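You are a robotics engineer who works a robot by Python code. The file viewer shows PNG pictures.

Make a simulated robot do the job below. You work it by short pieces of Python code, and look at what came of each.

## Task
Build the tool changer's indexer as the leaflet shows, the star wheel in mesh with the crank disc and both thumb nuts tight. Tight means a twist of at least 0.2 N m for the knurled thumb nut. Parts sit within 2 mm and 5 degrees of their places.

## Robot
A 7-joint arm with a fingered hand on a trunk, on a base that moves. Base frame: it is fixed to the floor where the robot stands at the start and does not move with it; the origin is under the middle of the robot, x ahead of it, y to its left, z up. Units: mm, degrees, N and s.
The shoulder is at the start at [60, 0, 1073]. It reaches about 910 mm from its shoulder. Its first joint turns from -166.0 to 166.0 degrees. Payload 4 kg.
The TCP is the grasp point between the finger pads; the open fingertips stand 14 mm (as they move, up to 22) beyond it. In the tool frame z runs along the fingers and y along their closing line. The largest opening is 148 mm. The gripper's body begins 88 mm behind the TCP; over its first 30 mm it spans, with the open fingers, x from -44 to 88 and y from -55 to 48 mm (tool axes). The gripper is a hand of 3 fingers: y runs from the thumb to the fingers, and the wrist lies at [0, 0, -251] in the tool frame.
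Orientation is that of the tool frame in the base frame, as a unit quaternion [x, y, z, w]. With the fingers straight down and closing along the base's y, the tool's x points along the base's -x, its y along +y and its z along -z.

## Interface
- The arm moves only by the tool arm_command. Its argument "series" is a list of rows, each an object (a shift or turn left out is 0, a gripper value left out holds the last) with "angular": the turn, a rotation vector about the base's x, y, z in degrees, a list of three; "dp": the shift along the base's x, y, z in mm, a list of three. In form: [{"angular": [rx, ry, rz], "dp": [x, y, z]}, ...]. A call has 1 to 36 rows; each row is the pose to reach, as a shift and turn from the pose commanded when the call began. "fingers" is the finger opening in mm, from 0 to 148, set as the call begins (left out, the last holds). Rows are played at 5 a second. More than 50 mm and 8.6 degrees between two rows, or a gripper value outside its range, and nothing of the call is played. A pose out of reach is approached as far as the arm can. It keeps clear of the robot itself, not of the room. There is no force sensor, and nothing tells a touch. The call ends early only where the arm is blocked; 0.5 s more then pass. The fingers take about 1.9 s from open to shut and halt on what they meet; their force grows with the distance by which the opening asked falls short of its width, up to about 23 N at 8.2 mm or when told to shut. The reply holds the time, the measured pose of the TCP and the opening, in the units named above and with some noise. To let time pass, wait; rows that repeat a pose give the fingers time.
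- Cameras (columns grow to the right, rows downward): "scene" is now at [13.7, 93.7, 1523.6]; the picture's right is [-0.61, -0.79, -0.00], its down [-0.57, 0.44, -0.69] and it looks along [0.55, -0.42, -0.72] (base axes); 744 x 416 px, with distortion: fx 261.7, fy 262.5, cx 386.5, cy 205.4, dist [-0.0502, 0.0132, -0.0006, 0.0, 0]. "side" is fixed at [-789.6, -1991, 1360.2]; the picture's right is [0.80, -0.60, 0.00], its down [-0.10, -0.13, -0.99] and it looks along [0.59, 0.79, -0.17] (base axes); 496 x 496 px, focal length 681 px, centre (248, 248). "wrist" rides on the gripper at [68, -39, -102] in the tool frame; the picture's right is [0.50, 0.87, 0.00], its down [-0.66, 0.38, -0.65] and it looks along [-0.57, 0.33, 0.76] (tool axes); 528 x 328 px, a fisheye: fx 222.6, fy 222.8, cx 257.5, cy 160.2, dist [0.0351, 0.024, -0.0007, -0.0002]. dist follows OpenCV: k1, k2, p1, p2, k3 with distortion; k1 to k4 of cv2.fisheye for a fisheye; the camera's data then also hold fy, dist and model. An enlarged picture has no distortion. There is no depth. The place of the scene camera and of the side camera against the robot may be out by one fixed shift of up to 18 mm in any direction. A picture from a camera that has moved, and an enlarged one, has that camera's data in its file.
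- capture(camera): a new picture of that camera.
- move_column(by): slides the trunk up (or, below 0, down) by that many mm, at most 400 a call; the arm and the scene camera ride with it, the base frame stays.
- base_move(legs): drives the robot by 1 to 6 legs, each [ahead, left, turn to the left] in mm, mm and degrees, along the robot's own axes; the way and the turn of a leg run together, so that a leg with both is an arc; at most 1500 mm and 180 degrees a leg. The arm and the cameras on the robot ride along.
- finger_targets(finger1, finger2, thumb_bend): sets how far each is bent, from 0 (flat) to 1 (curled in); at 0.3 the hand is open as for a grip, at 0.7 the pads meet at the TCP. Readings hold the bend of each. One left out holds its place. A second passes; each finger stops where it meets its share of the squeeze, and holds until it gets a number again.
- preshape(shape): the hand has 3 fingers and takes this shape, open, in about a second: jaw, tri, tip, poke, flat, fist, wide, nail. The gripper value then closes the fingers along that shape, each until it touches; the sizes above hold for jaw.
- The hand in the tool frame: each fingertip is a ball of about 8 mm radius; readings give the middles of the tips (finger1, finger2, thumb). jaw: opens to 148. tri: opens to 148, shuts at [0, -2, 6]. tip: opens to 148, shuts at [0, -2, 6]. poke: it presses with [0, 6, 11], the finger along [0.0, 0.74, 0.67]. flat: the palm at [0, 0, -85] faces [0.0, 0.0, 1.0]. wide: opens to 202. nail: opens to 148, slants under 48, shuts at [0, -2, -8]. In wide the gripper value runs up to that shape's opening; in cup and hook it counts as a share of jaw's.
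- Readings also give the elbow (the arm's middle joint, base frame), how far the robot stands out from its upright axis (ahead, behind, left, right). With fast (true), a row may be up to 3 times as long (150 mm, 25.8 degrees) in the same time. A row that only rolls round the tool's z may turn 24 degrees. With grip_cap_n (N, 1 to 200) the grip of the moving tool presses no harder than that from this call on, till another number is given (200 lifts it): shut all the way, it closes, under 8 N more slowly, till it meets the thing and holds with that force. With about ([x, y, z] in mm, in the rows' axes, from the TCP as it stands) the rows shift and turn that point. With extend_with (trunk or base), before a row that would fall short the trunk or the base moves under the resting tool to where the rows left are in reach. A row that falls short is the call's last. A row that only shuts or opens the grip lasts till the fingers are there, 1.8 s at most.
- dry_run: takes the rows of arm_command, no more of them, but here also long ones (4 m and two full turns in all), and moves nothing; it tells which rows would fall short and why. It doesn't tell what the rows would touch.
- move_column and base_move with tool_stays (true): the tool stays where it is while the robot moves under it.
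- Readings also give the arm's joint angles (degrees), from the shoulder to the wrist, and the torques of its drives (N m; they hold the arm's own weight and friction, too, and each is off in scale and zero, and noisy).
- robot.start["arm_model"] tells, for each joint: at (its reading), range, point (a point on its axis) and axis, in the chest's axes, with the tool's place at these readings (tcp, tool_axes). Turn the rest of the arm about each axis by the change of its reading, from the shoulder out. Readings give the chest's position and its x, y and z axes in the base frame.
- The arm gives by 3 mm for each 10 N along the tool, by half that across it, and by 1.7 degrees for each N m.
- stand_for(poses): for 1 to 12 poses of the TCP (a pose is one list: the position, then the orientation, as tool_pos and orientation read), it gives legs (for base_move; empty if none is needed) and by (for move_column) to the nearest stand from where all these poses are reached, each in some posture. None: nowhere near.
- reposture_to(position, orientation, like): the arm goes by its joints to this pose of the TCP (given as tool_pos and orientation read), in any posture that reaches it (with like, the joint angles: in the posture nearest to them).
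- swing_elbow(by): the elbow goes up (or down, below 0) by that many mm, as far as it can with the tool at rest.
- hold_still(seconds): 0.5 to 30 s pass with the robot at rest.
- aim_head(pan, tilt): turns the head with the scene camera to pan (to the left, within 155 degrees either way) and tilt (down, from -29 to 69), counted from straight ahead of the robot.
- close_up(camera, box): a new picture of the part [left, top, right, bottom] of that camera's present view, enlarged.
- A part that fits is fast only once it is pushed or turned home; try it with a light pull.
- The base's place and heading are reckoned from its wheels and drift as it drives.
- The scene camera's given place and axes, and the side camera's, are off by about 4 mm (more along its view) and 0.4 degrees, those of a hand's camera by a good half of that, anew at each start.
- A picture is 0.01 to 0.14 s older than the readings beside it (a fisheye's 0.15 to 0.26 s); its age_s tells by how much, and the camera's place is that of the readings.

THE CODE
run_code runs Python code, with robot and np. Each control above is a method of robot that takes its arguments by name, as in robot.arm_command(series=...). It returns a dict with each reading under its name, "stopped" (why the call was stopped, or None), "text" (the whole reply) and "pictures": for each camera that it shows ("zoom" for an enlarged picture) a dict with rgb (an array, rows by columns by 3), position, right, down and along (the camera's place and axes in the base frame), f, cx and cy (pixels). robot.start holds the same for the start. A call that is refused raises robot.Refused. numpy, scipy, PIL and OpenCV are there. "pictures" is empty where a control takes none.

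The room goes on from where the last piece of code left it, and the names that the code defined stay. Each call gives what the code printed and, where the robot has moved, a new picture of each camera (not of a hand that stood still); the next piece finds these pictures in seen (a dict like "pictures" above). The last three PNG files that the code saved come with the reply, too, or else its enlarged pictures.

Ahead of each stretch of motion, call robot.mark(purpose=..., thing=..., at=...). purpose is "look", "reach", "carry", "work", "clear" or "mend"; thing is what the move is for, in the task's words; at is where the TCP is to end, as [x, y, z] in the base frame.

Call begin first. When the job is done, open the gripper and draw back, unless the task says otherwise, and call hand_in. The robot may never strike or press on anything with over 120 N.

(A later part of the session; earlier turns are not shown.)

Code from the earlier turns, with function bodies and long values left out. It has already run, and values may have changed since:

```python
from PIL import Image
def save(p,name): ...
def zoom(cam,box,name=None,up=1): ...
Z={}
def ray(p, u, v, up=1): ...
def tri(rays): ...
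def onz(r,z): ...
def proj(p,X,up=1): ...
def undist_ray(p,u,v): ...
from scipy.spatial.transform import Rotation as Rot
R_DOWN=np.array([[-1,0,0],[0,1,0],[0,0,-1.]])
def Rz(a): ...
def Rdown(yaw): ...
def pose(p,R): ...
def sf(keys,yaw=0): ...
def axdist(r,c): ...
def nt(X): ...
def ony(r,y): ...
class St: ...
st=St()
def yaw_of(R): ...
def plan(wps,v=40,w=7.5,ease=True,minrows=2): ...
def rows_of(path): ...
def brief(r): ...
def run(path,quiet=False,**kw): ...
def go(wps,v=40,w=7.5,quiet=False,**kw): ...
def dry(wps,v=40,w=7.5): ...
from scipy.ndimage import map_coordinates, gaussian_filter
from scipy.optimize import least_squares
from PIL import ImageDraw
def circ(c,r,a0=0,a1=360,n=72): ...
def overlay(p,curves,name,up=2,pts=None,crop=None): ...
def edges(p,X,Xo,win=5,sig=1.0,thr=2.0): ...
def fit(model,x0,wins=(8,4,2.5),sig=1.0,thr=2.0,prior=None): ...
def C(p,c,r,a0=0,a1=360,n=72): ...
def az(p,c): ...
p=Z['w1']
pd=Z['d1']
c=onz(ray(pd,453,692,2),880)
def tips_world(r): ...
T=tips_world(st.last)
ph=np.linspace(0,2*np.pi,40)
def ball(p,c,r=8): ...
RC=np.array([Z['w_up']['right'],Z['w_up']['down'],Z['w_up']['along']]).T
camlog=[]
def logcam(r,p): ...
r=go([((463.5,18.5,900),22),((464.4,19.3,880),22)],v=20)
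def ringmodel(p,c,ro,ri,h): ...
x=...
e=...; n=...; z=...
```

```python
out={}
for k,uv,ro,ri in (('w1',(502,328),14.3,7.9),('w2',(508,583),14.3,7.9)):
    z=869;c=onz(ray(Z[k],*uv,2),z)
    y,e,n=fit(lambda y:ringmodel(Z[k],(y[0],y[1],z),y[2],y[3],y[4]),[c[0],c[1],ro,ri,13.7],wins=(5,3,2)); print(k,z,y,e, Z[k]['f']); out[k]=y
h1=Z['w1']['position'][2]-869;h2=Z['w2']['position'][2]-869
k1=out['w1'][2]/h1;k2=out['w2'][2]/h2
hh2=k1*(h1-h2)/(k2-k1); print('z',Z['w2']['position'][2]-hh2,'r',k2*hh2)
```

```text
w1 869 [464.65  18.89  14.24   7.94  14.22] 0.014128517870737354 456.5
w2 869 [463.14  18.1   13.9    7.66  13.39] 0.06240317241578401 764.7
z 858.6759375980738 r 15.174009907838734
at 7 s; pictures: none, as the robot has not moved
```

```python
pd=Z['d2']; g=pd['rgb'].astype(float)
row=g[282:290].mean(0)
b=row[:,2]-row[:,1]
print(np.round(b[186:198],1),np.round(b[256:268],1))
c=np.array([460,15,872.]); print('depth',(c-pd['position'])@pd['along'],pd['f'])
ps=Z['s_small']; c=onz(ray(ps,337,424,1.6),880)
y,e,n=fit(lambda y:ringmodel(ps,(y[0],y[1],880),y[2],y[3],y[4]),[c[0],c[1],14.5,8,14],wins=(4,3,2)); print('scene',y,e)
overlay(ps,[m[1] for m in ringmodel(ps,(y[0],y[1],880),y[2],y[3],y[4])],'a.png',4,crop=(600,800,1200,1400))
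Z['w2b']=zoom('wrist',[60,0,460,328],'b.png',2)
```

```text
[-14.1 -13.6 -13.9 -13.5  -8.5   4.   19.4  30.5  35.8  37.5  37.9  38.6] [ 26.5  25.6  24.9  23.2  19.1   9.5  -2.2  -9.4 -11.9 -13.  -12.8 -13.1]
depth 2402.22238 5632.7
scene [463.13  13.75  14.62   8.68  15.49] 0.21392163822197285
at 7 s; pictures: a.png, b.png
```

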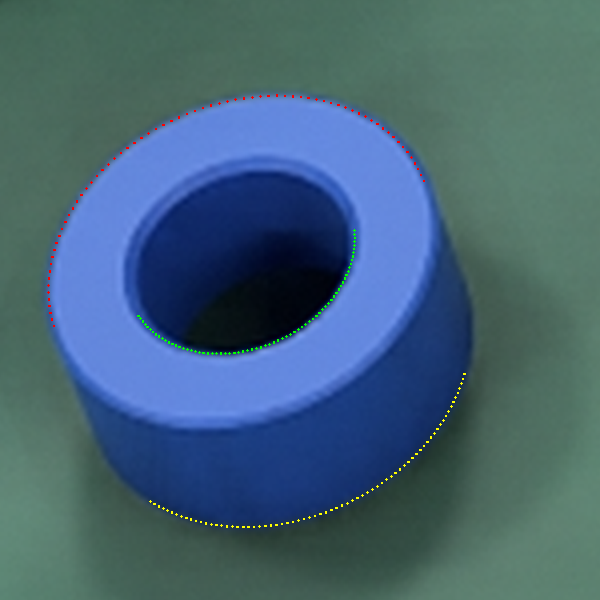

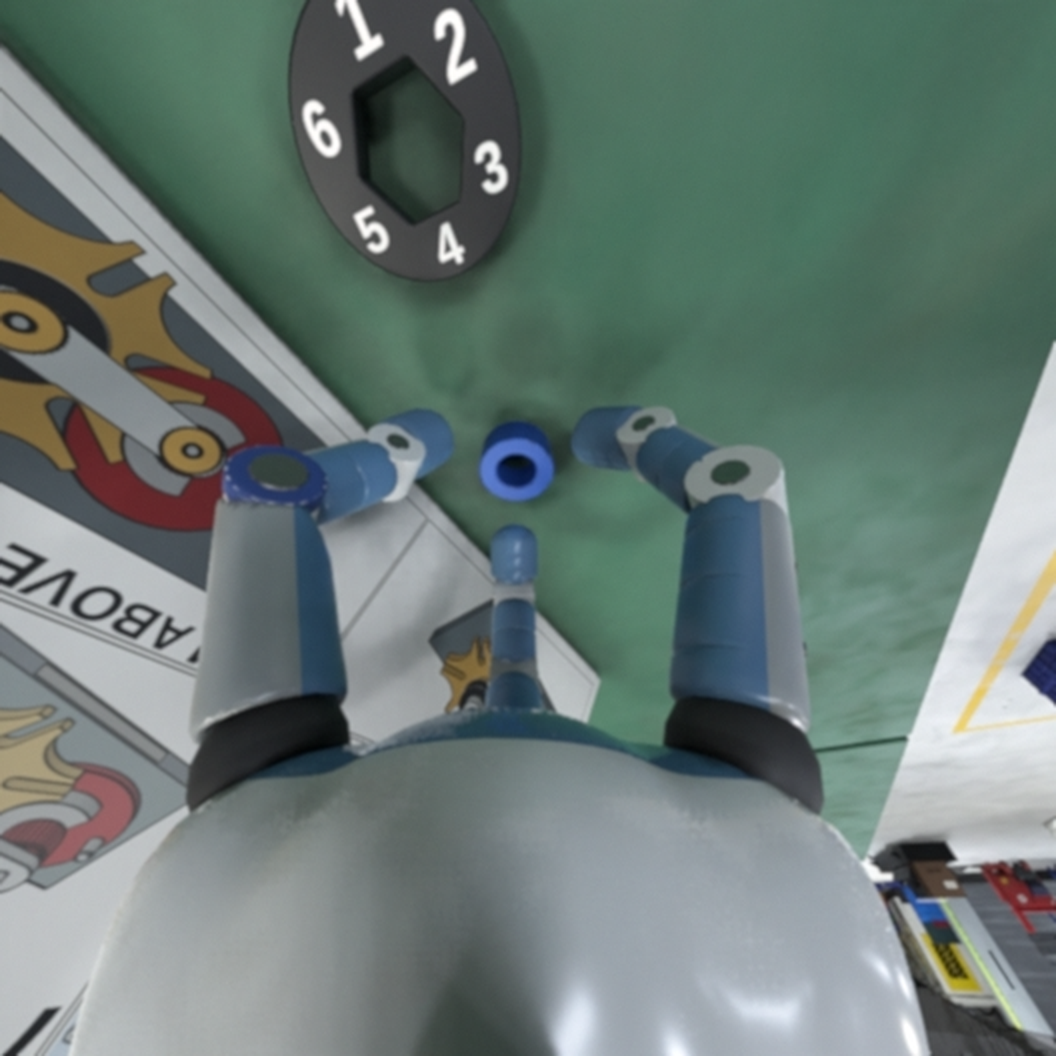

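```python
r=go([((465.0,20.4,866.3),22)],v=8,quiet=True)
def grip(opening,n=1,**kw):
    return run([np.r_[st.p,st.yaw]]*n,fingers=opening,**kw)
r=grip(0,grip_cap_n=12)
Z['w3']=zoom('wrist',[190,60,330,200],'a.png',2); logcam(r,Z['w3'])
Z['d3']=zoom('side',[160,240,220,300],'b.png',2)
```

```text
t 9.5 pos [465.8, 20.7, 866.2] yaw 22.0 tilt [-0.11 -0.02] open 27.1 stopped None
  q [-28.8, 43.1, -31.2, 116.8, 42.2, 31.7, -144.7] tq [0.36, -12.65, -2.2, -3.92, -0.04, 0.0, 0.0] chest [0.6, 0.4, 1153.6] elbow [288.9, 100.9, 1379.6]
  tips [[18.0, 10.3, 4.5], [-17.7, 10.8, 4.8], [0.2, -17.6, 4.9]] bend [0.63, 0.63, 0.64] cmd [465.   20.4 866.3] 22.0
at 10 s; pictures: scene, wrist, side, a.png, b.png
```

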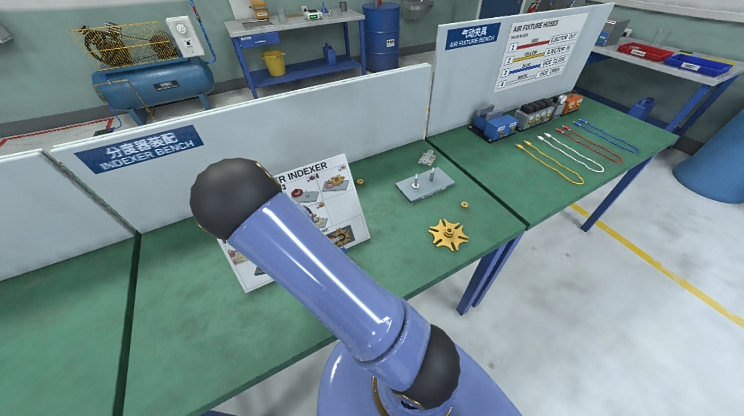

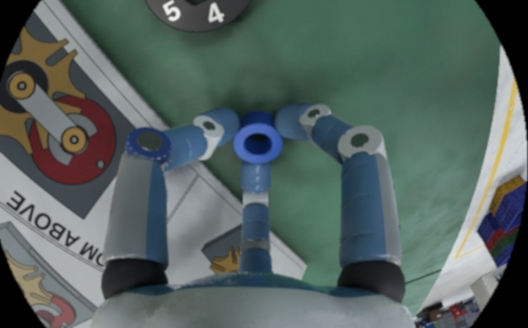

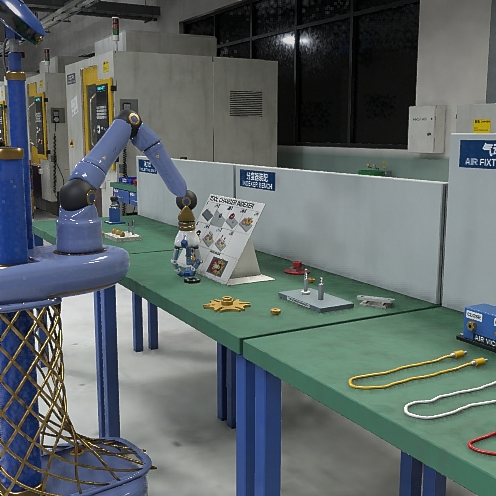

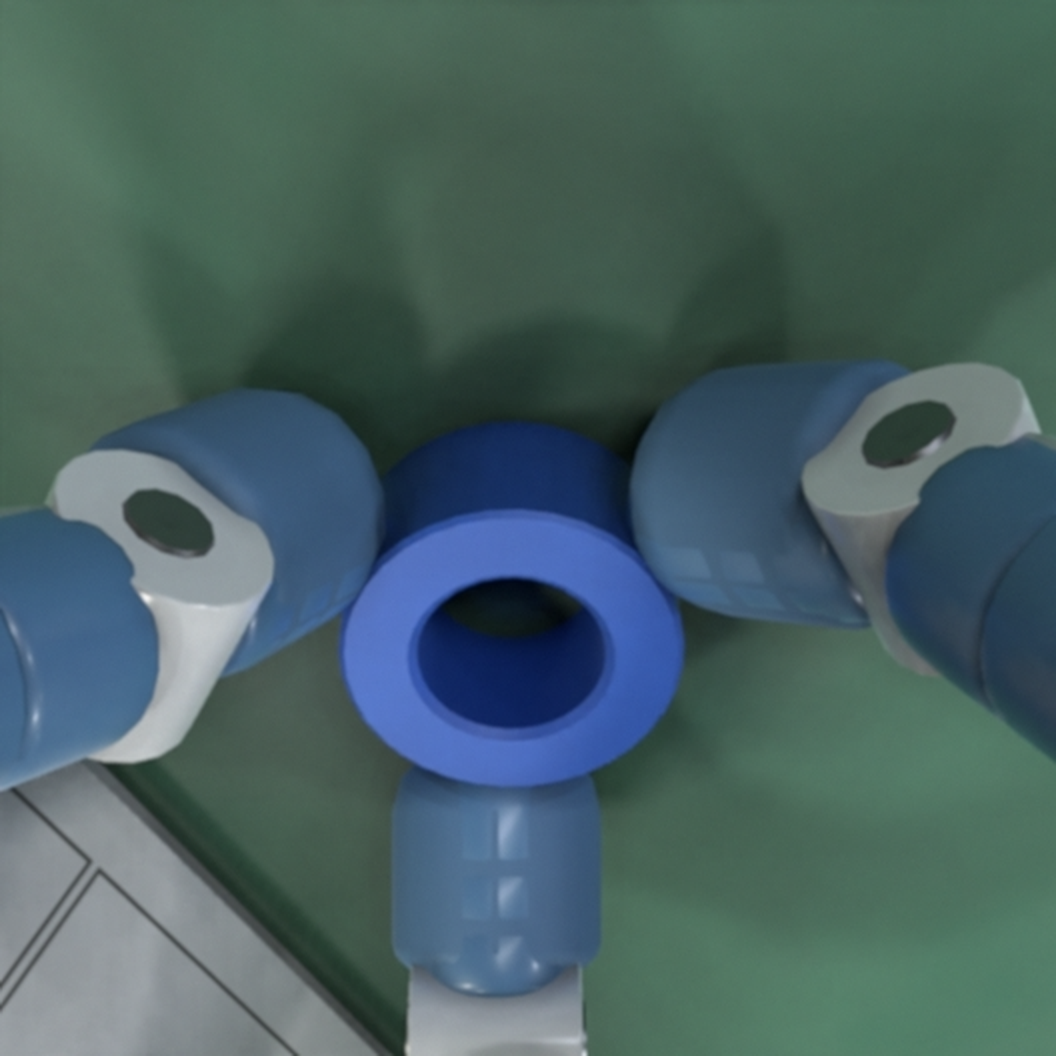

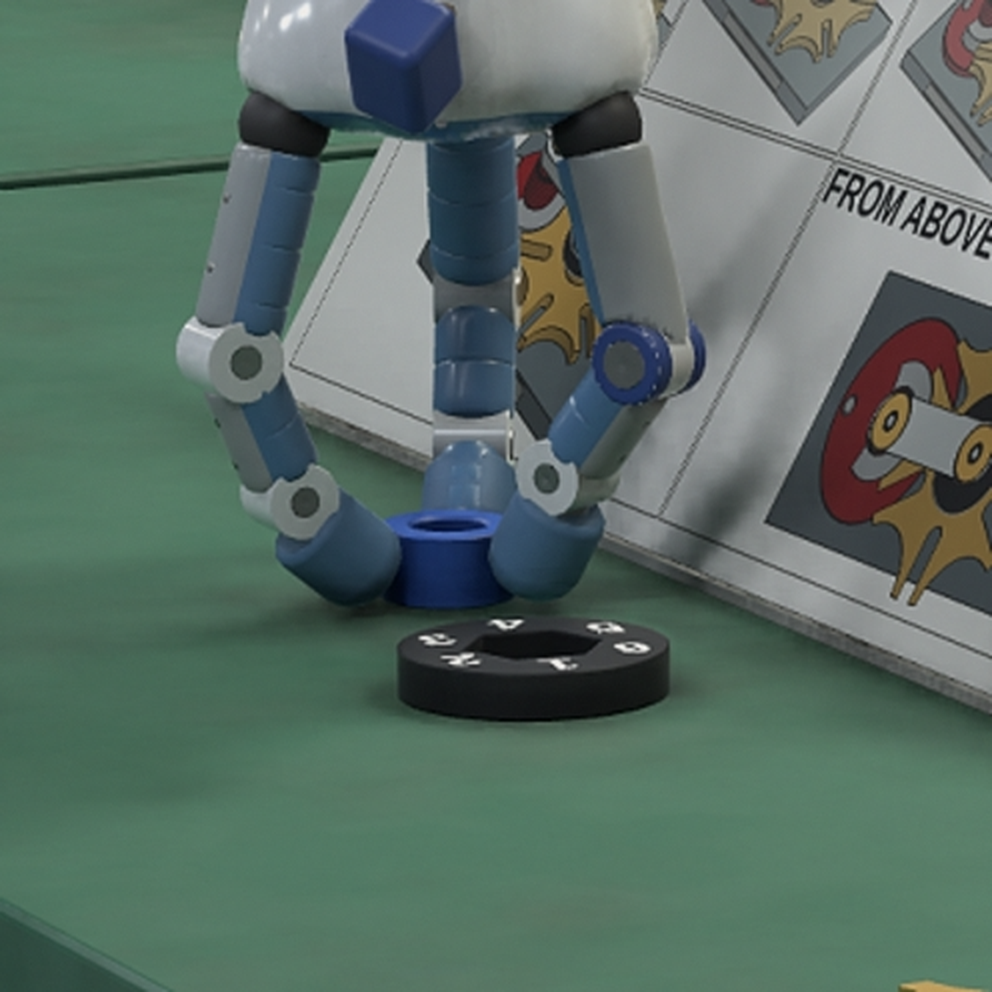

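```python
robot.mark(purpose='carry',thing='blue spacer',at=[436,-388,1000])
r=go([((463,19,900),22),((430,-60,975),-10),((420,-220,1000),-60),((436,-388,1000),-103)])
Z['w4']=zoom('wrist',[190,60,330,200],'a.png',2); logcam(r,Z['w4'])
Z['d4']=zoom('side',[0,220,160,380],'b.png',2)
```

```text
t 14.0 pos [435.6, -386.9, 1002.4] yaw -102.9 tilt [-0.14  0.18] open 26.4 stopped None
  q [10.0, 57.7, -64.6, 81.1, 52.5, 74.2, -65.2] tq [-0.23, -15.75, -5.3, -4.34, 0.0, 0.04, -0.03] chest [0.8, 0.3, 1152.8] elbow [340.5, -84.2, 1318.2]
  tips [[18.0, 10.3, 4.5], [-17.5, 9.5, 5.2], [-0.1, -17.1, 4.7]] bend [0.64, 0.63, 0.64] cmd [ 436. -388. 1000.] -102.99999999999999
at 14 s; pictures: scene, wrist, side, a.png, b.png
```

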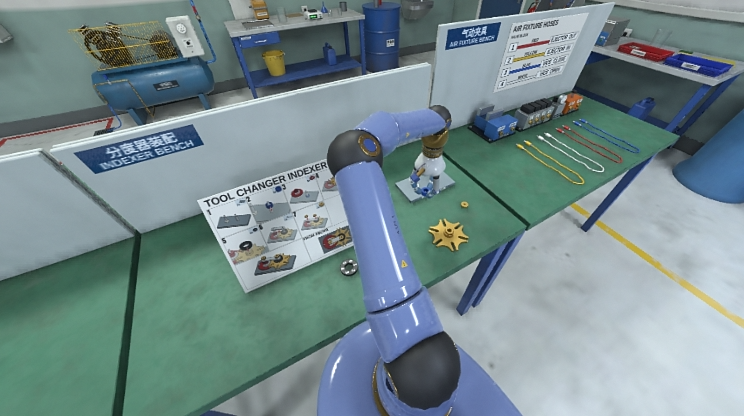

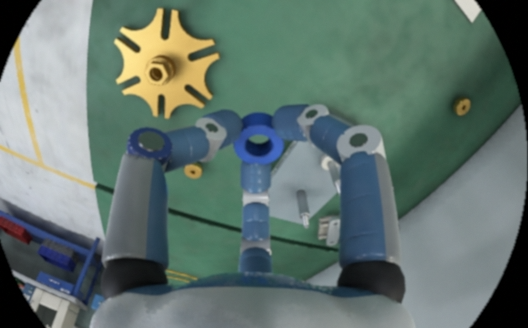

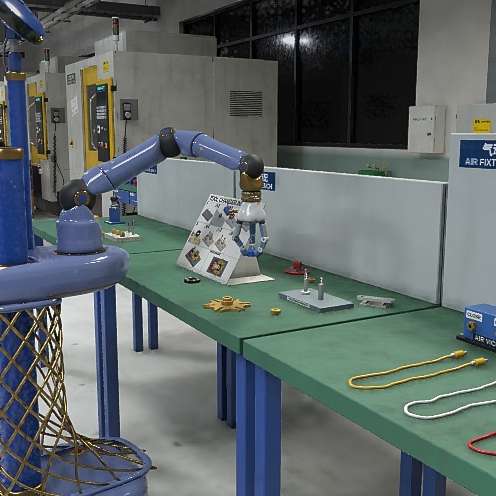

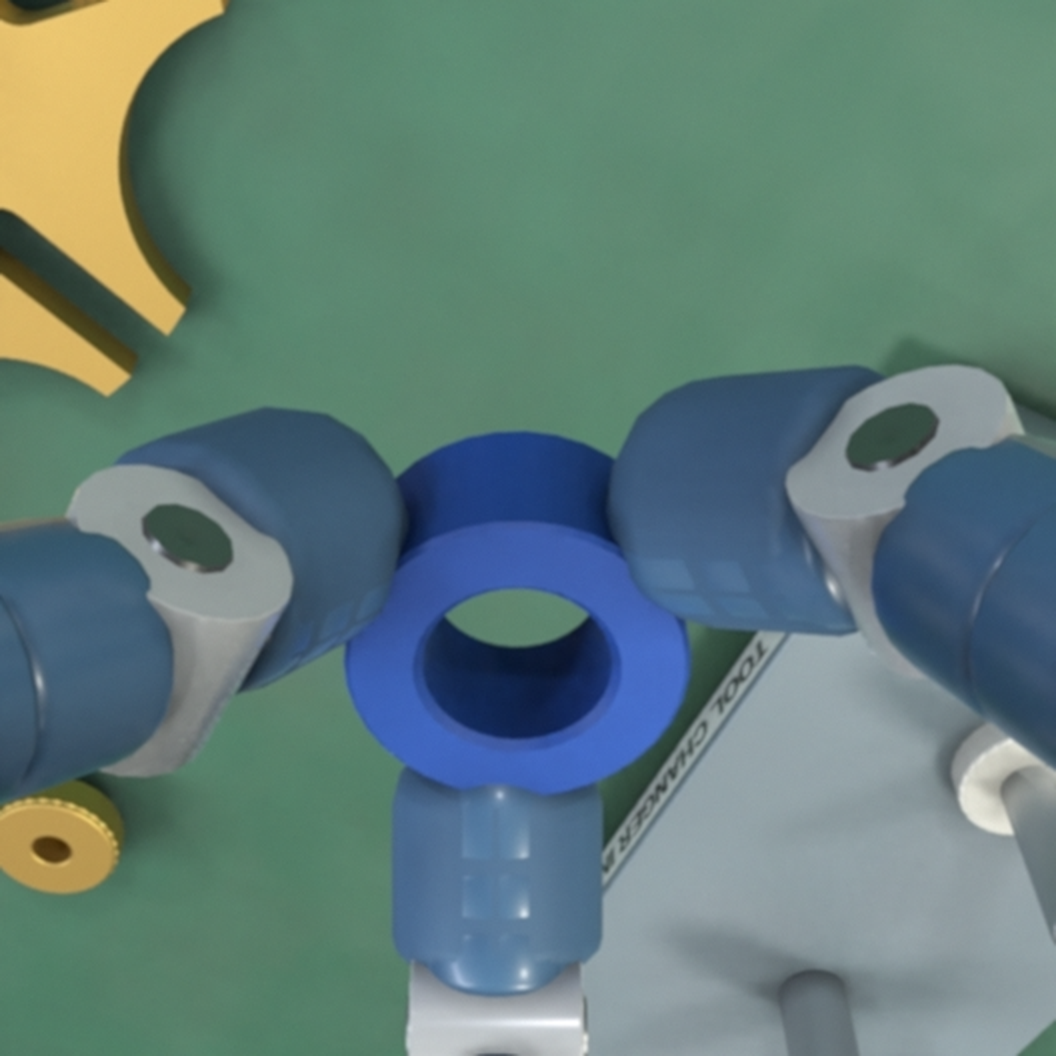

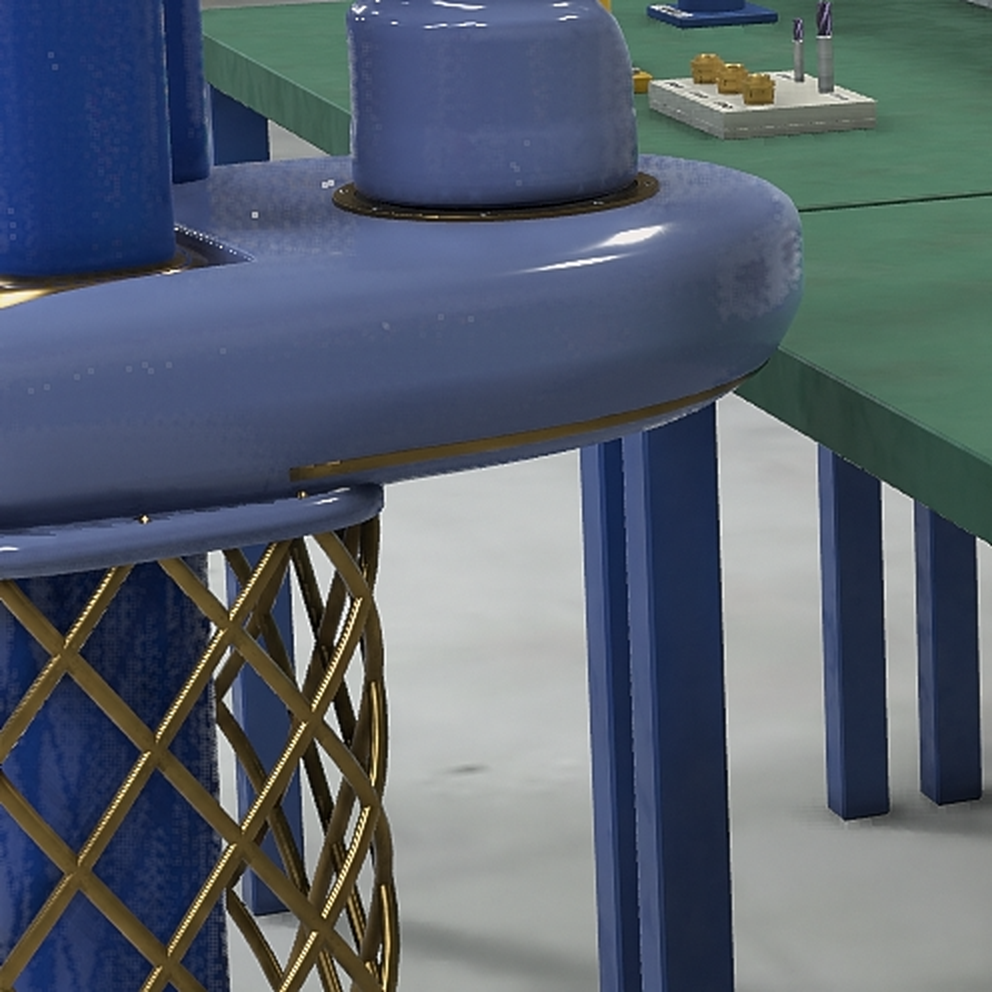

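```python
Z['w4b']=zoom('wrist',[90,0,250,140]); Z['w4c']=zoom('wrist',[400,50,520,170]); Z['w4d']=zoom('wrist',[260,140,380,260])
robot.mark(purpose='carry',thing='blue spacer',at=[561,-560,1000])
r=robot.base_move(legs=[[125,-172,0]]); print(r['text'])
st.last=r
```

```text
clock: 16.2
tool_pos: [560.7, -556.9, 1000.4]
orientation: [0.782, 0.623, 0.0, -0.001]
opening: 26.8
shape: jaw
bend: [0.64, 0.63, 0.64]
fingertips: [[18.0, 10.3, 4.5], [-17.5, 9.5, 5.2], [-0.1, -17.1, 4.7]]
joint angles: [10.0, 57.7, -64.6, 81.2, 52.5, 74.0, -65.3]
joint torques: [0.3, -15.24, -5.29, -4.38, -0.1, 0.1, 0.03]
elbow: [469.3, -253.8, 1321.8]
trunk travel left (down, up): [-589.0, 1.0]
robot x, y, heading: [123.5, -167.0, -0.2]
stands out: [486.0, 349.0, 320.0, 450.0]
chest position: [124.5, -168.7, 1153.5]
chest axes: [[1.0, -0.0013, -0.0002], [0.0013, 1.0, 0.0001], [0.0002, -0.0001, 1.0]]
head pan, tilt: [-37.8, 46.4]
at 16 s; pictures: scene, wrist, side, 062_zoom.png, 063_zoom.png, 064_zoom.png
```

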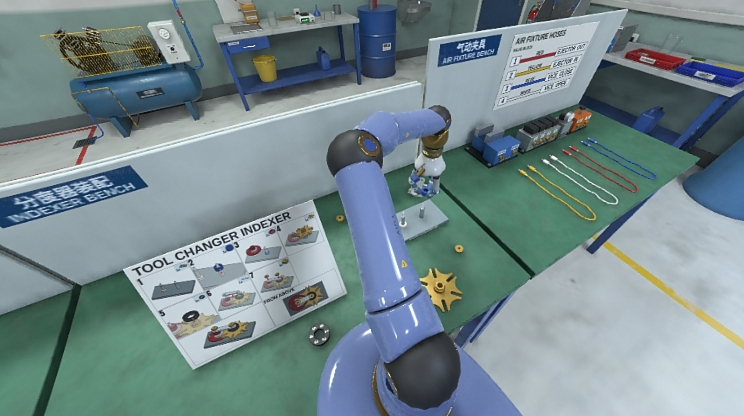

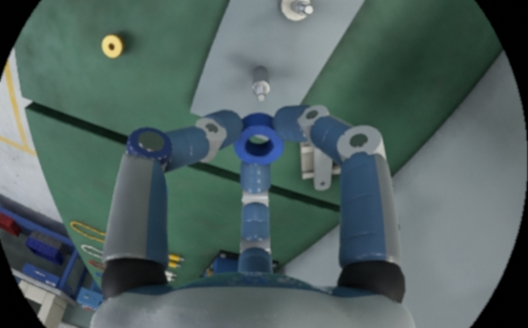

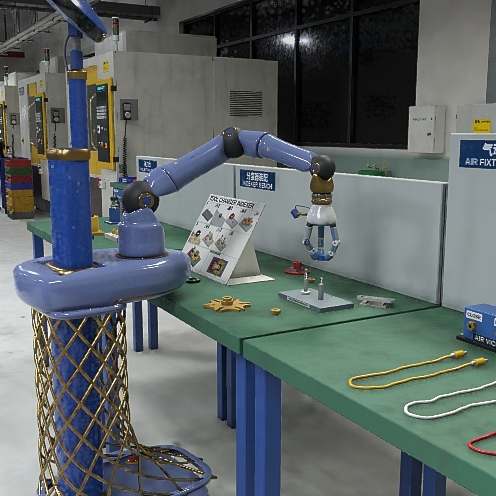

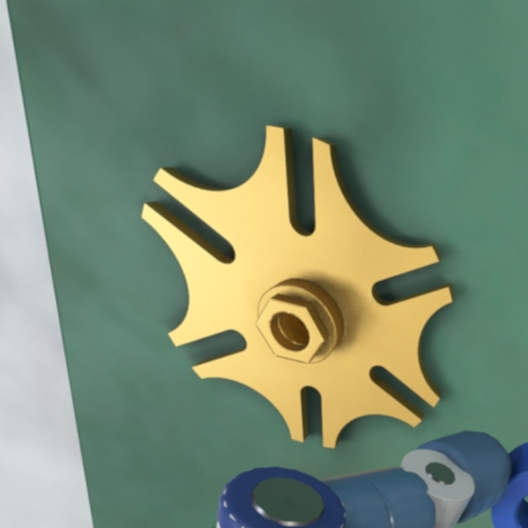

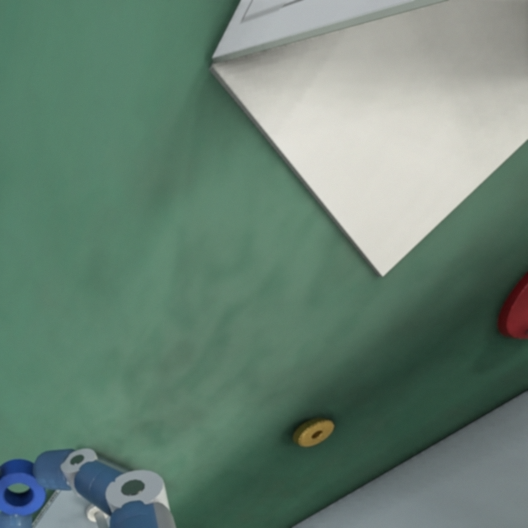

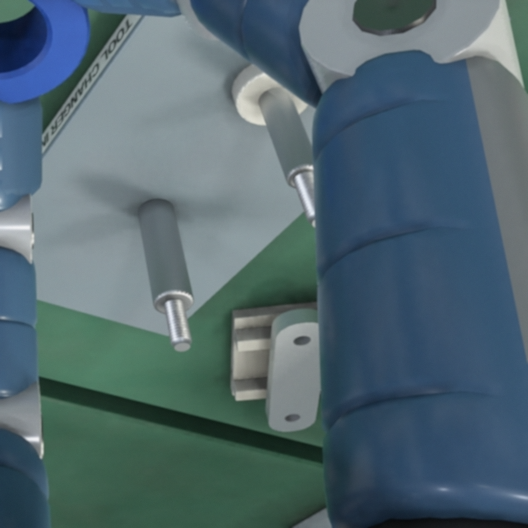

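```python
Z['w5']=zoom('wrist',[205,60,315,170],'a.png',2); logcam(r,Z['w5'])
Z['w5a']=zoom('wrist',[255,0,335,50])
Z['w5n']=zoom('wrist',[80,15,145,80])
Z['w5b']=zoom('wrist',[285,125,365,205],'c.png',2)
Z['d5']=zoom('side',[280,232,360,312],'b.png',2)
print([c[0] for c in camlog]); print(Z['w5']['position'])
```

```text
[array([  66.79,  -38.9 , -102.3 ]), array([  68.27,  -38.13, -101.48]), array([  67.9 ,  -38.82, -102.48]), array([  68.61,  -38.66, -100.41]), array([  68.67,  -41.73, -102.05])]
[ 535.5 -480.8 1102.6]
at 16 s; pictures: a.png, c.png, b.png
```

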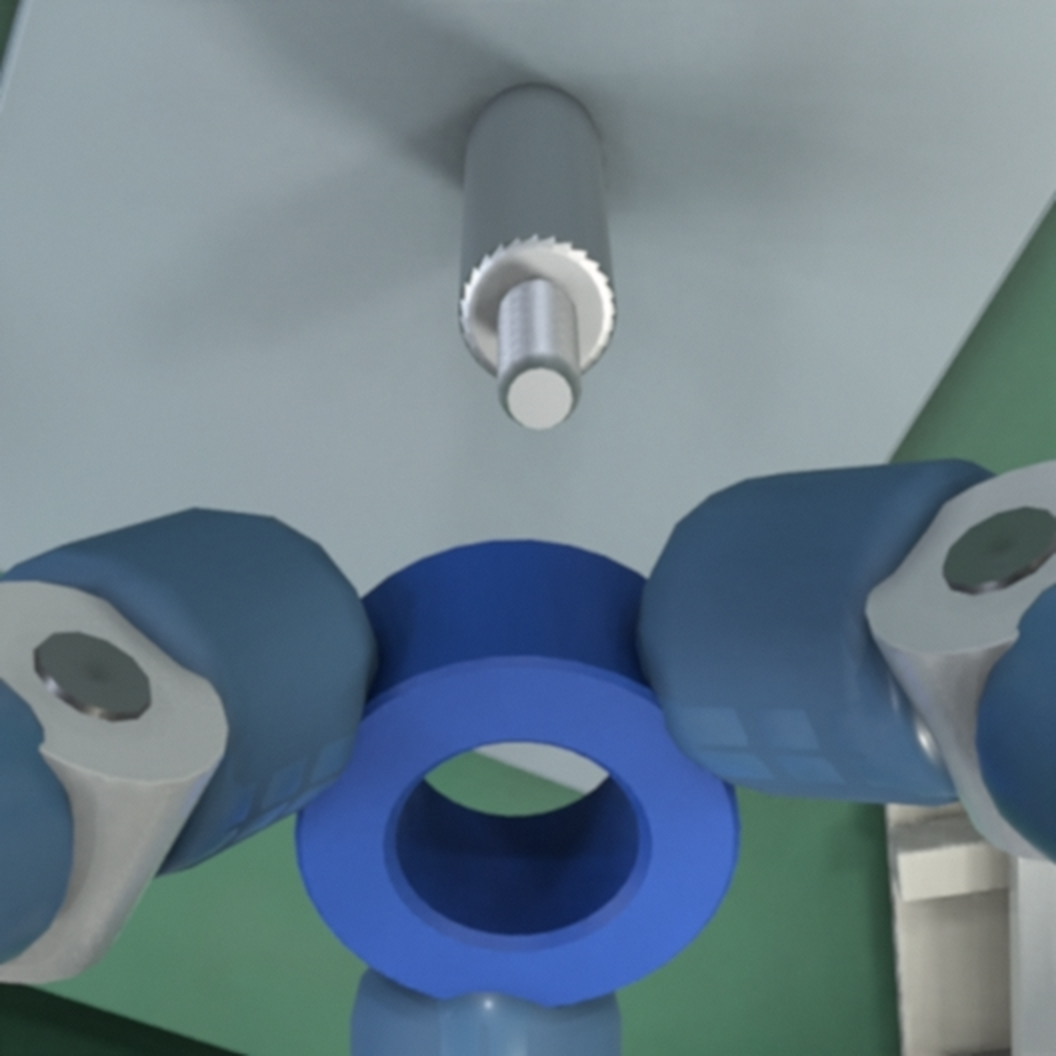

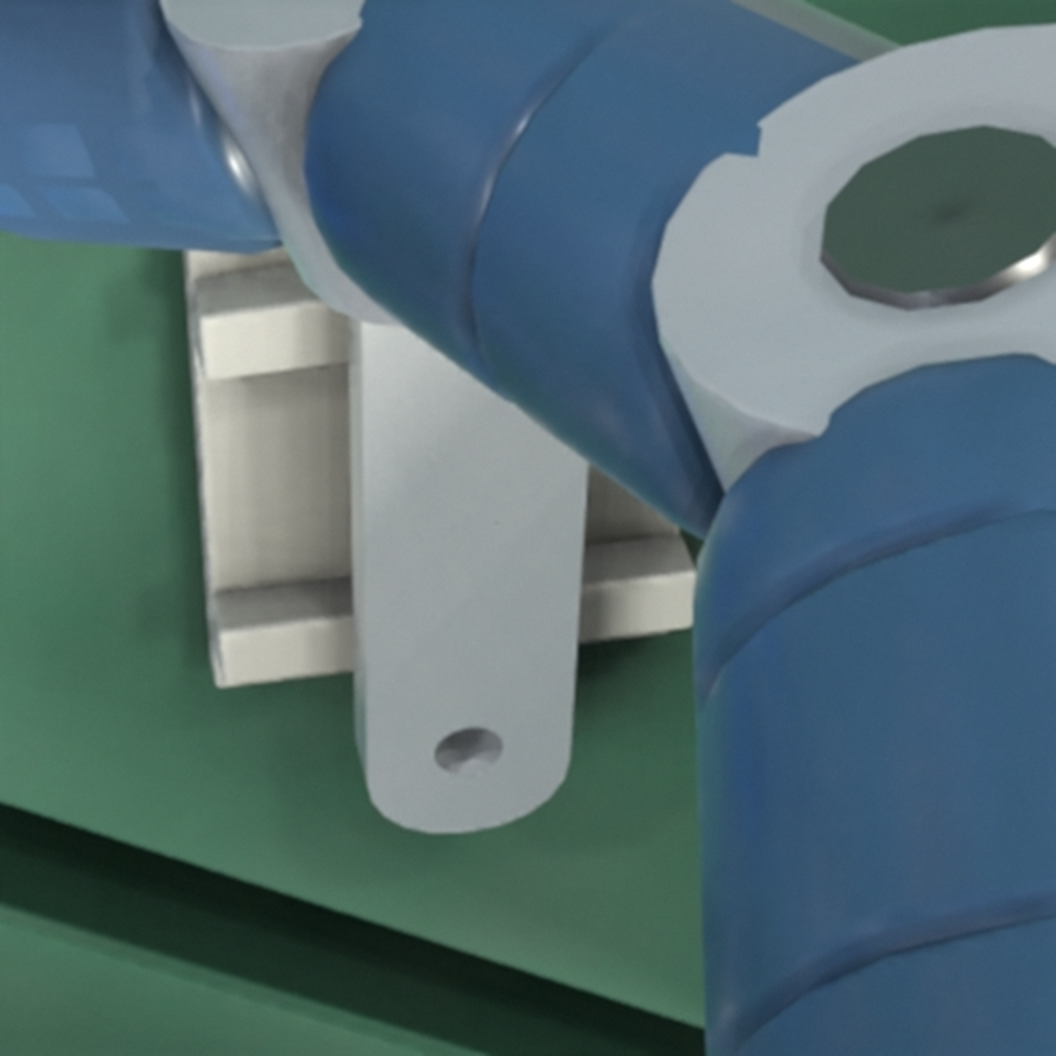

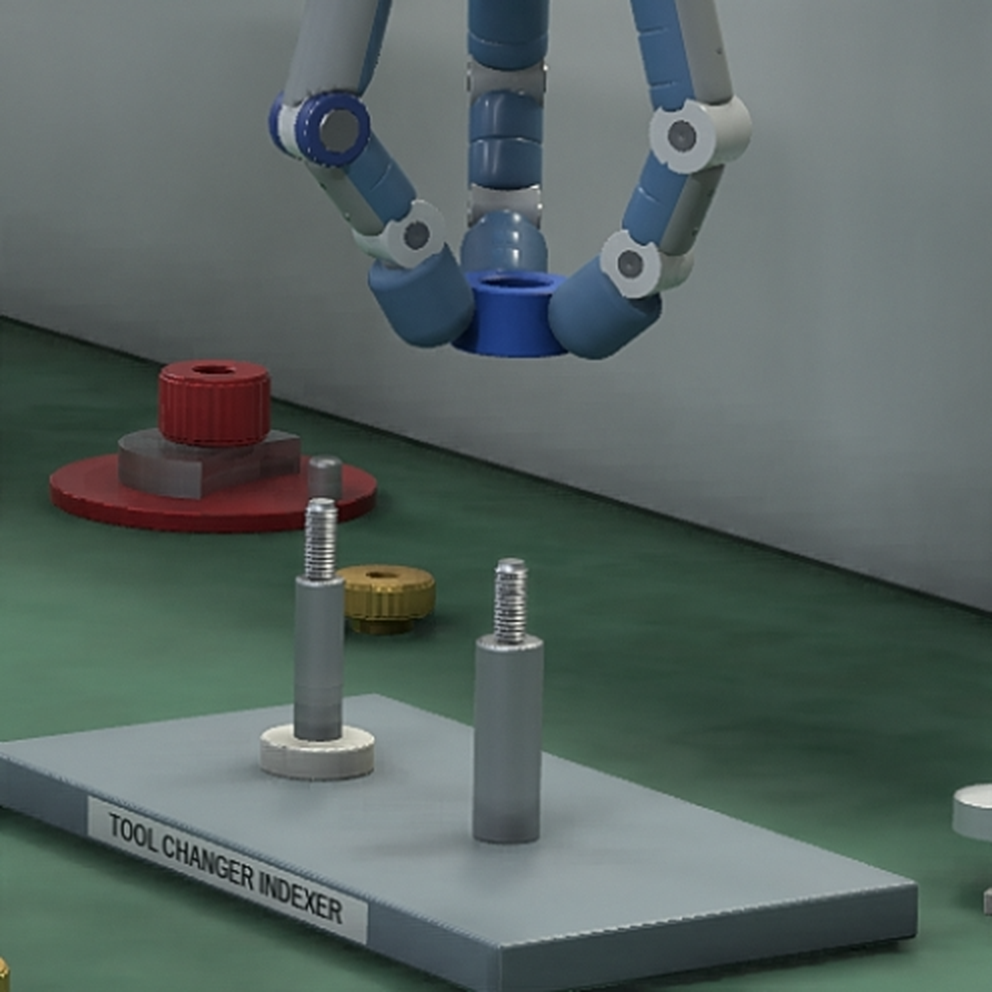

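```python
def campose(p):
    Rc=np.array([p['right'],p['down'],p['along']]).T
    R=Rc@RCT.T; return np.array(p['position'])-R@CT,R
U,_,Vt=np.linalg.svd(sum(c[1] for c in camlog)); RCT=U@Vt; CT=np.array([67.9,-38.9,-102.0])
for k in ('w1','w2','w3','w4','w5'):
    t,R=campose(Z[k]); print(k,t,'yaw %.2f'%yaw_of(R),np.degrees(R[:2,2]))
p=Z['w5']; pd=Z['d5']
def vline(p,c,r,z0,z1,side,n=30):
    a=np.radians(az(p,c)); d=np.linalg.norm(np.array(p['position'])[:2]-np.array(c)[:2]); b=a+side*np.arccos(min(1,r/d))
    X=np.c_[np.full(n,c[0]+r*np.cos(b)),np.full(n,c[1]+r*np.sin(b)),np.linspace(z0,z1,n)]
    return (p,X,X+np.array([0,0,0.2]))
def postmodel(p,c,r,rt):   # c: stud top
    a=az(p,c)
    return [C(p,c,rt,n=36),vline(p,c,r,c[2]-62,c[2]-25,1),vline(p,c,r,c[2]-62,c[2]-25,-1),C(p,(c[0],c[1],c[2]-68),r,a-70,a+70,30)]
c=onz(ray(p,539,399,2),931)
xB,e,n=fit(lambda x:postmodel(p,x[:3],x[3],x[4]),[*c,8,3.1],wins=(6,3,2)); print('post',xB,e,n)
def spmodel(p,c,ri,rc,h,ro):
    a=az(p,c)
    return [C(p,c,rc,a+100,a+260),C(p,(c[0],c[1],c[2]-0.7),ri,a+100,a+260),C(p,(c[0],c[1],c[2]-h),ri,a+140,a+220,30),C(p,(c[0],c[1],c[2]-h),ro,a-35,a+35,30),C(p,(c[0],c[1],c[2]-0.5),ro,a+75,a+150,30),C(p,(c[0],c[1],c[2]-0.5),ro,a+210,a+285,30)]
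c=onz(ray(p,518,843,2),999)
xS,e,n=fit(lambda x:spmodel(p,x[:3],x[3],x[4],x[5],14.9),[*c,8.3,9.1,14.8],wins=(4,2.5,2)); print('spacer',xS,e,n)
overlay(p,[m[1] for m in postmodel(p,xB[:3],*xB[3:])+spmodel(p,xS[:3],*xS[3:],14.9)],'a.png',2)
for nm,X,uv in (('post',xB[:3],(511,563)),('spacer',xS[:3],(517,282))):
    q=proj(pd,X,2)[0]; s=((X-pd['position'])@pd['along'])/pd['f']/2; print(nm,'side residual mm (right,down)',(np.array(uv)-q)*s)
```

```text
w1 [458.46  14.5  924.93] yaw 22.01 [-0.12 -0.06]
w2 [464.49  19.48 879.6 ] yaw 22.08 [-0.12 -0.1 ]
w3 [466.01  20.67 866.73] yaw 21.94 [-0.02 -0.05]
w4 [ 436.03 -386.38 1000.91] yaw -102.86 [-0.15  0.1 ]
w5 [ 557.96 -555.57 1000.46] yaw -103.06 [-0.05  0.09]
post [ 561.84 -555.89  929.53    7.91    2.94] 0.21592904799884494 111
spacer [ 559.53 -556.93  997.89    8.16    9.03   14.73] 0.024258027277493606 263
post side residual mm (right,down) [  2.41 -12.76]
spacer side residual mm (right,down) [  3.58 -12.5 ]
at 16 s; pictures: a.png
```

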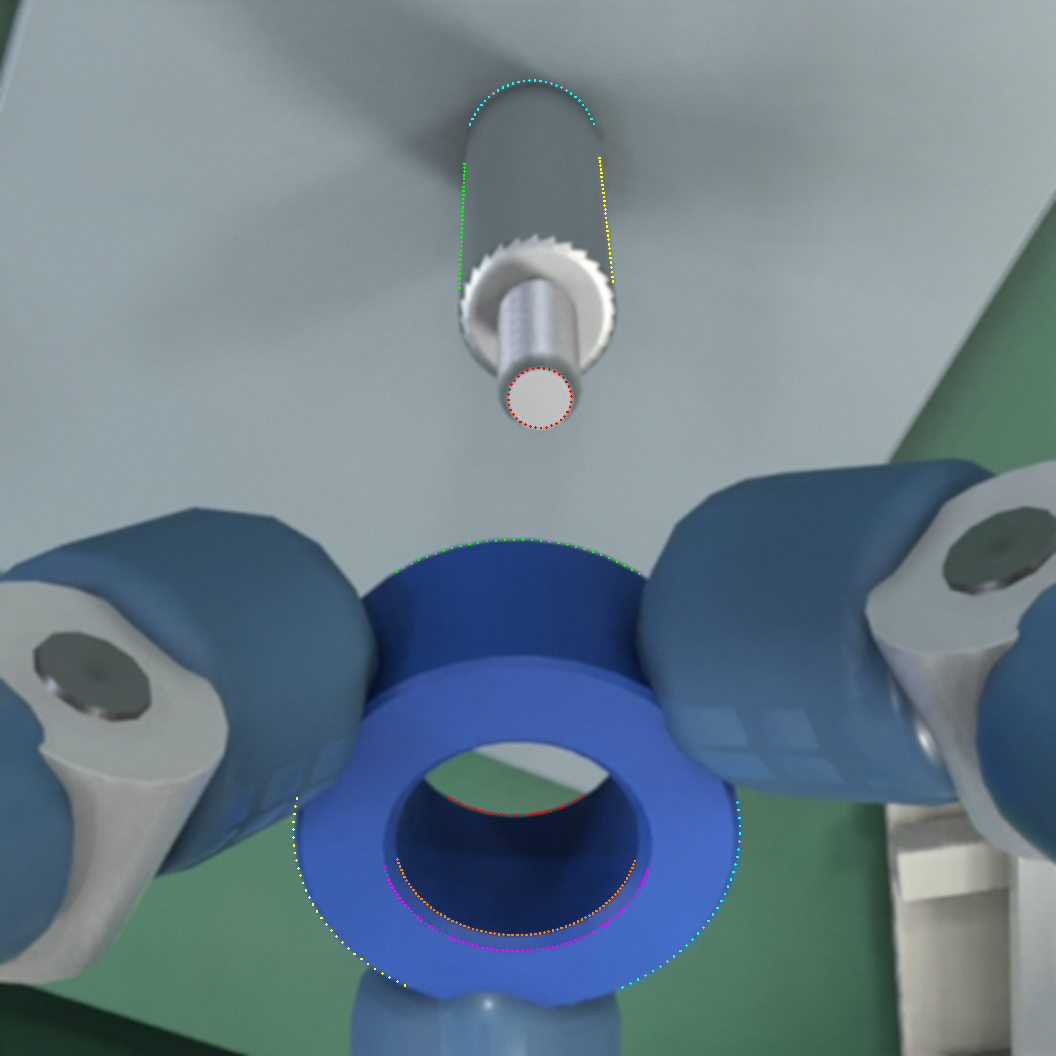

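```python
st.p=campose(Z['w5'])[0].copy(); st.yaw=-103.06
tgt=st.p+np.array([2.1,1.6,-68.4])
robot.mark(purpose='carry',thing='blue spacer',at=[560,-554,879])
r=go([(st.p+np.array([2.1,1.6,-35]),st.yaw),(tgt,st.yaw)],v=20)
Z['w6']=zoom('wrist',[215,85,300,170],'a.png',2); logcam(r,Z['w6']); print(campose(Z['w6'])[0])
Z['d6']=zoom('side',[292,250,352,310],'b.png',2)
```

```text
t 17.9 pos [561.9, -556.4, 933.2] yaw -102.9 tilt [-0.07  0.09] open 26.8 stopped None
  q [11.0, 63.0, -60.2, 83.4, 57.0, 67.3, -67.4] tq [-0.34, -16.25, -5.52, -3.88, -0.09, 0.03, 0.03] chest [124.7, -168.8, 1153.1] elbow [477.0, -257.6, 1289.9]
  tips [[17.7, 11.4, 5.4], [-17.5, 9.5, 5.2], [-0.1, -17.1, 4.7]] bend [0.63, 0.63, 0.64] cmd [ 560.06 -553.97  932.06] -103.06
[ 560.94 -554.89  932.26]
at 18 s; pictures: scene, wrist, side, a.png, b.png
```

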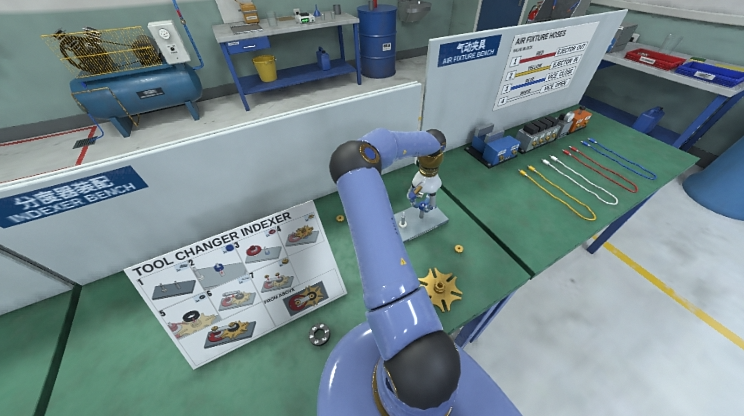

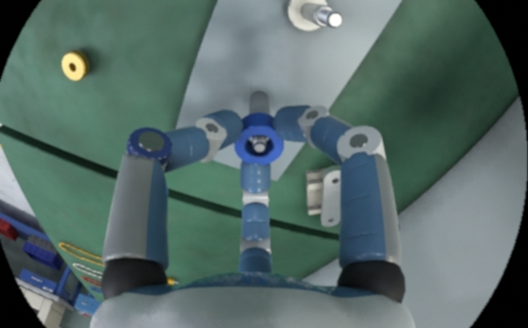

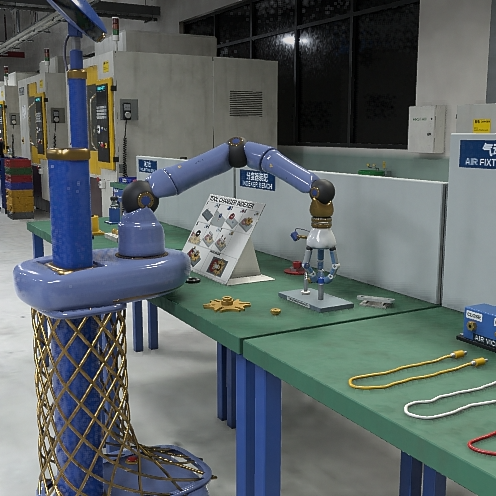

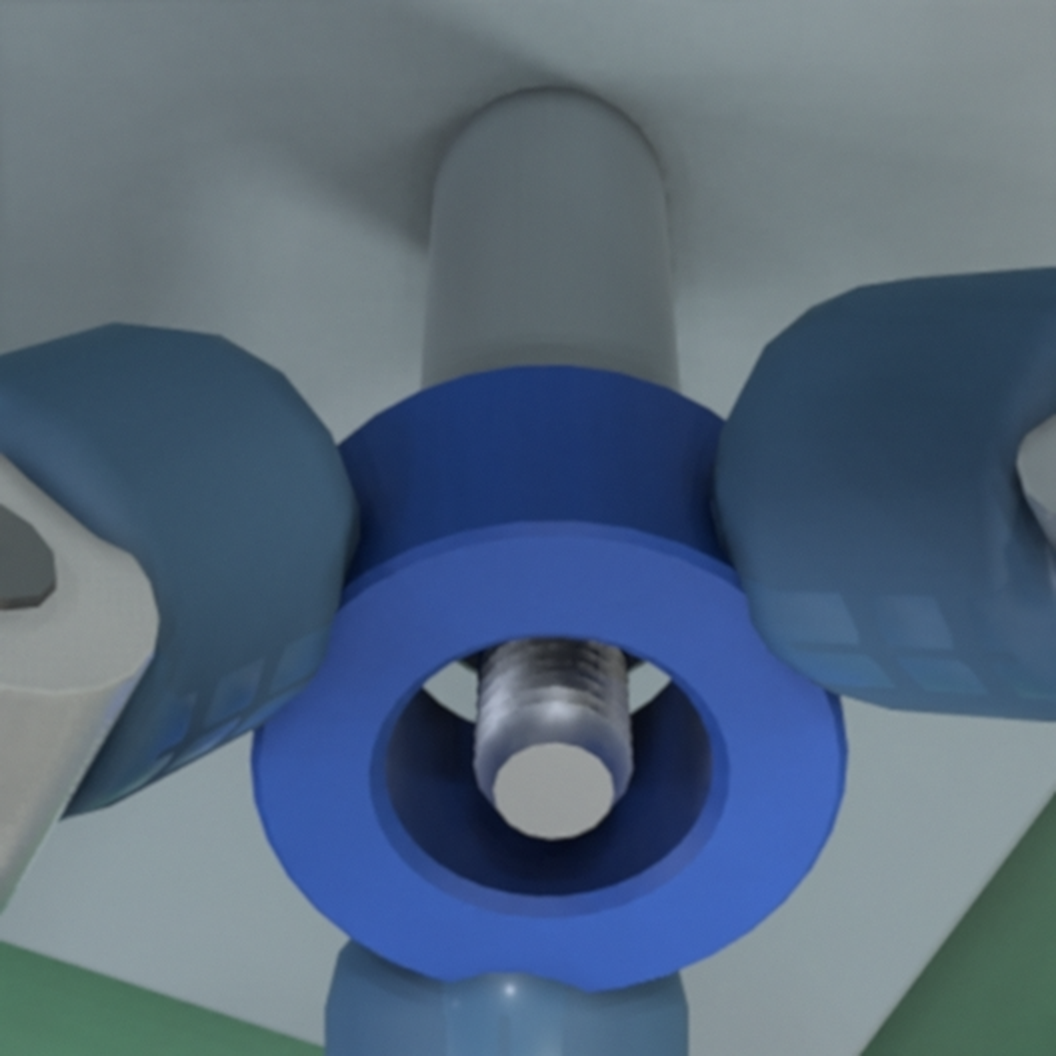

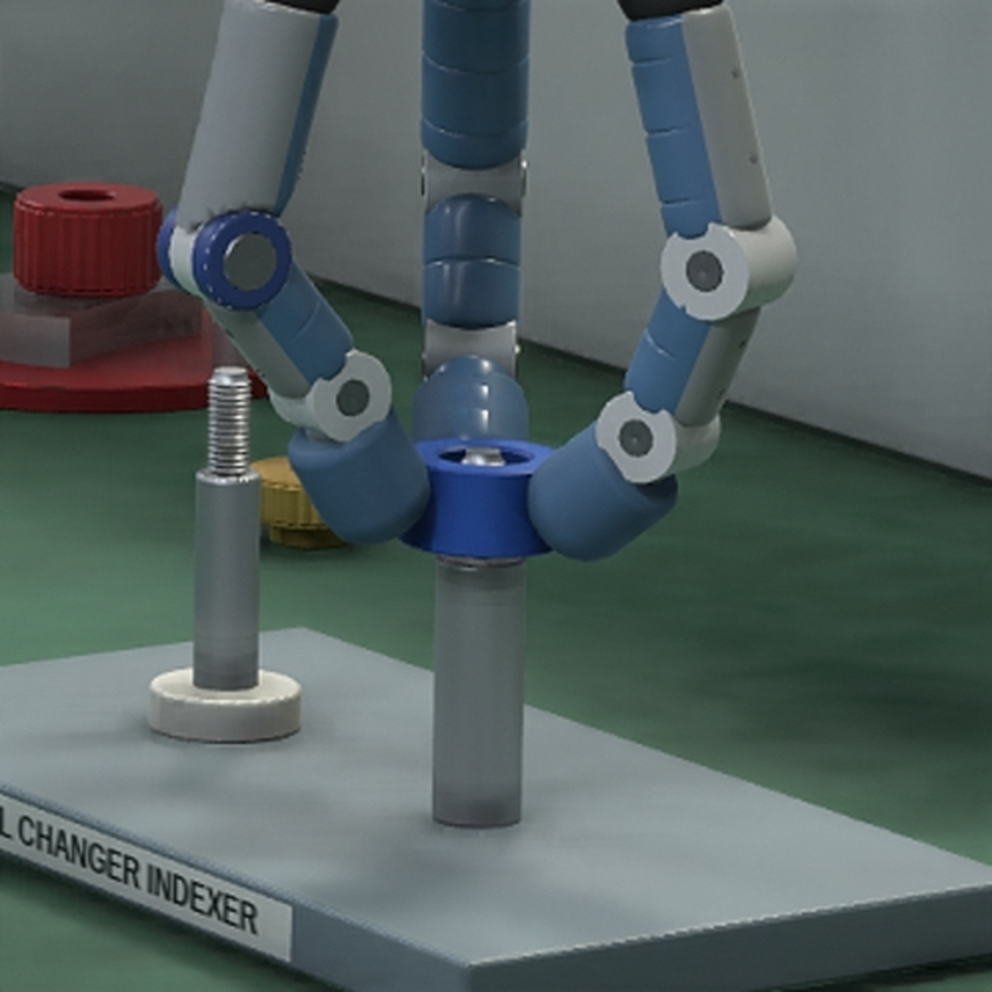

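```python
Z['w6a']=zoom('wrist',[270,0,360,60]); Z['w6b']=zoom('wrist',[290,155,360,235]); Z['w6n']=zoom('wrist',[45,35,105,95])
b=st.p+np.array([0.1,0.35,0])
path=[np.r_[b+np.array([0,0,-d]),st.yaw] for d in (2,4.5,7.5,12,20,30,40,47,50.3,51.5)]
r=run(path)
Z['w7']=zoom('wrist',[215,85,300,170],'a.png',2); logcam(r,Z['w7']); print(campose(Z['w7'])[0])
Z['d7']=zoom('side',[292,255,352,315],'b.png',2)
```

```text
t 20.1 pos [561.5, -554.6, 880.8] yaw -102.9 tilt [-0.07  0.09] open 26.6 stopped None
  q [12.7, 66.9, -56.0, 83.6, 59.6, 62.3, -68.5] tq [0.11, -15.98, -4.88, -4.12, 0.08, 0.17, 0.02] chest [124.6, -168.9, 1153.1] elbow [487.8, -268.8, 1268.6]
  tips [[17.3, 10.0, 4.4], [-18.1, 10.6, 5.2], [-0.1, -17.1, 4.7]] bend [0.64, 0.64, 0.64] cmd [ 560.16 -553.62  880.56] -103.06
[ 561.99 -554.38  881.62]
at 20 s; pictures: scene, wrist, side, a.png, b.png
```

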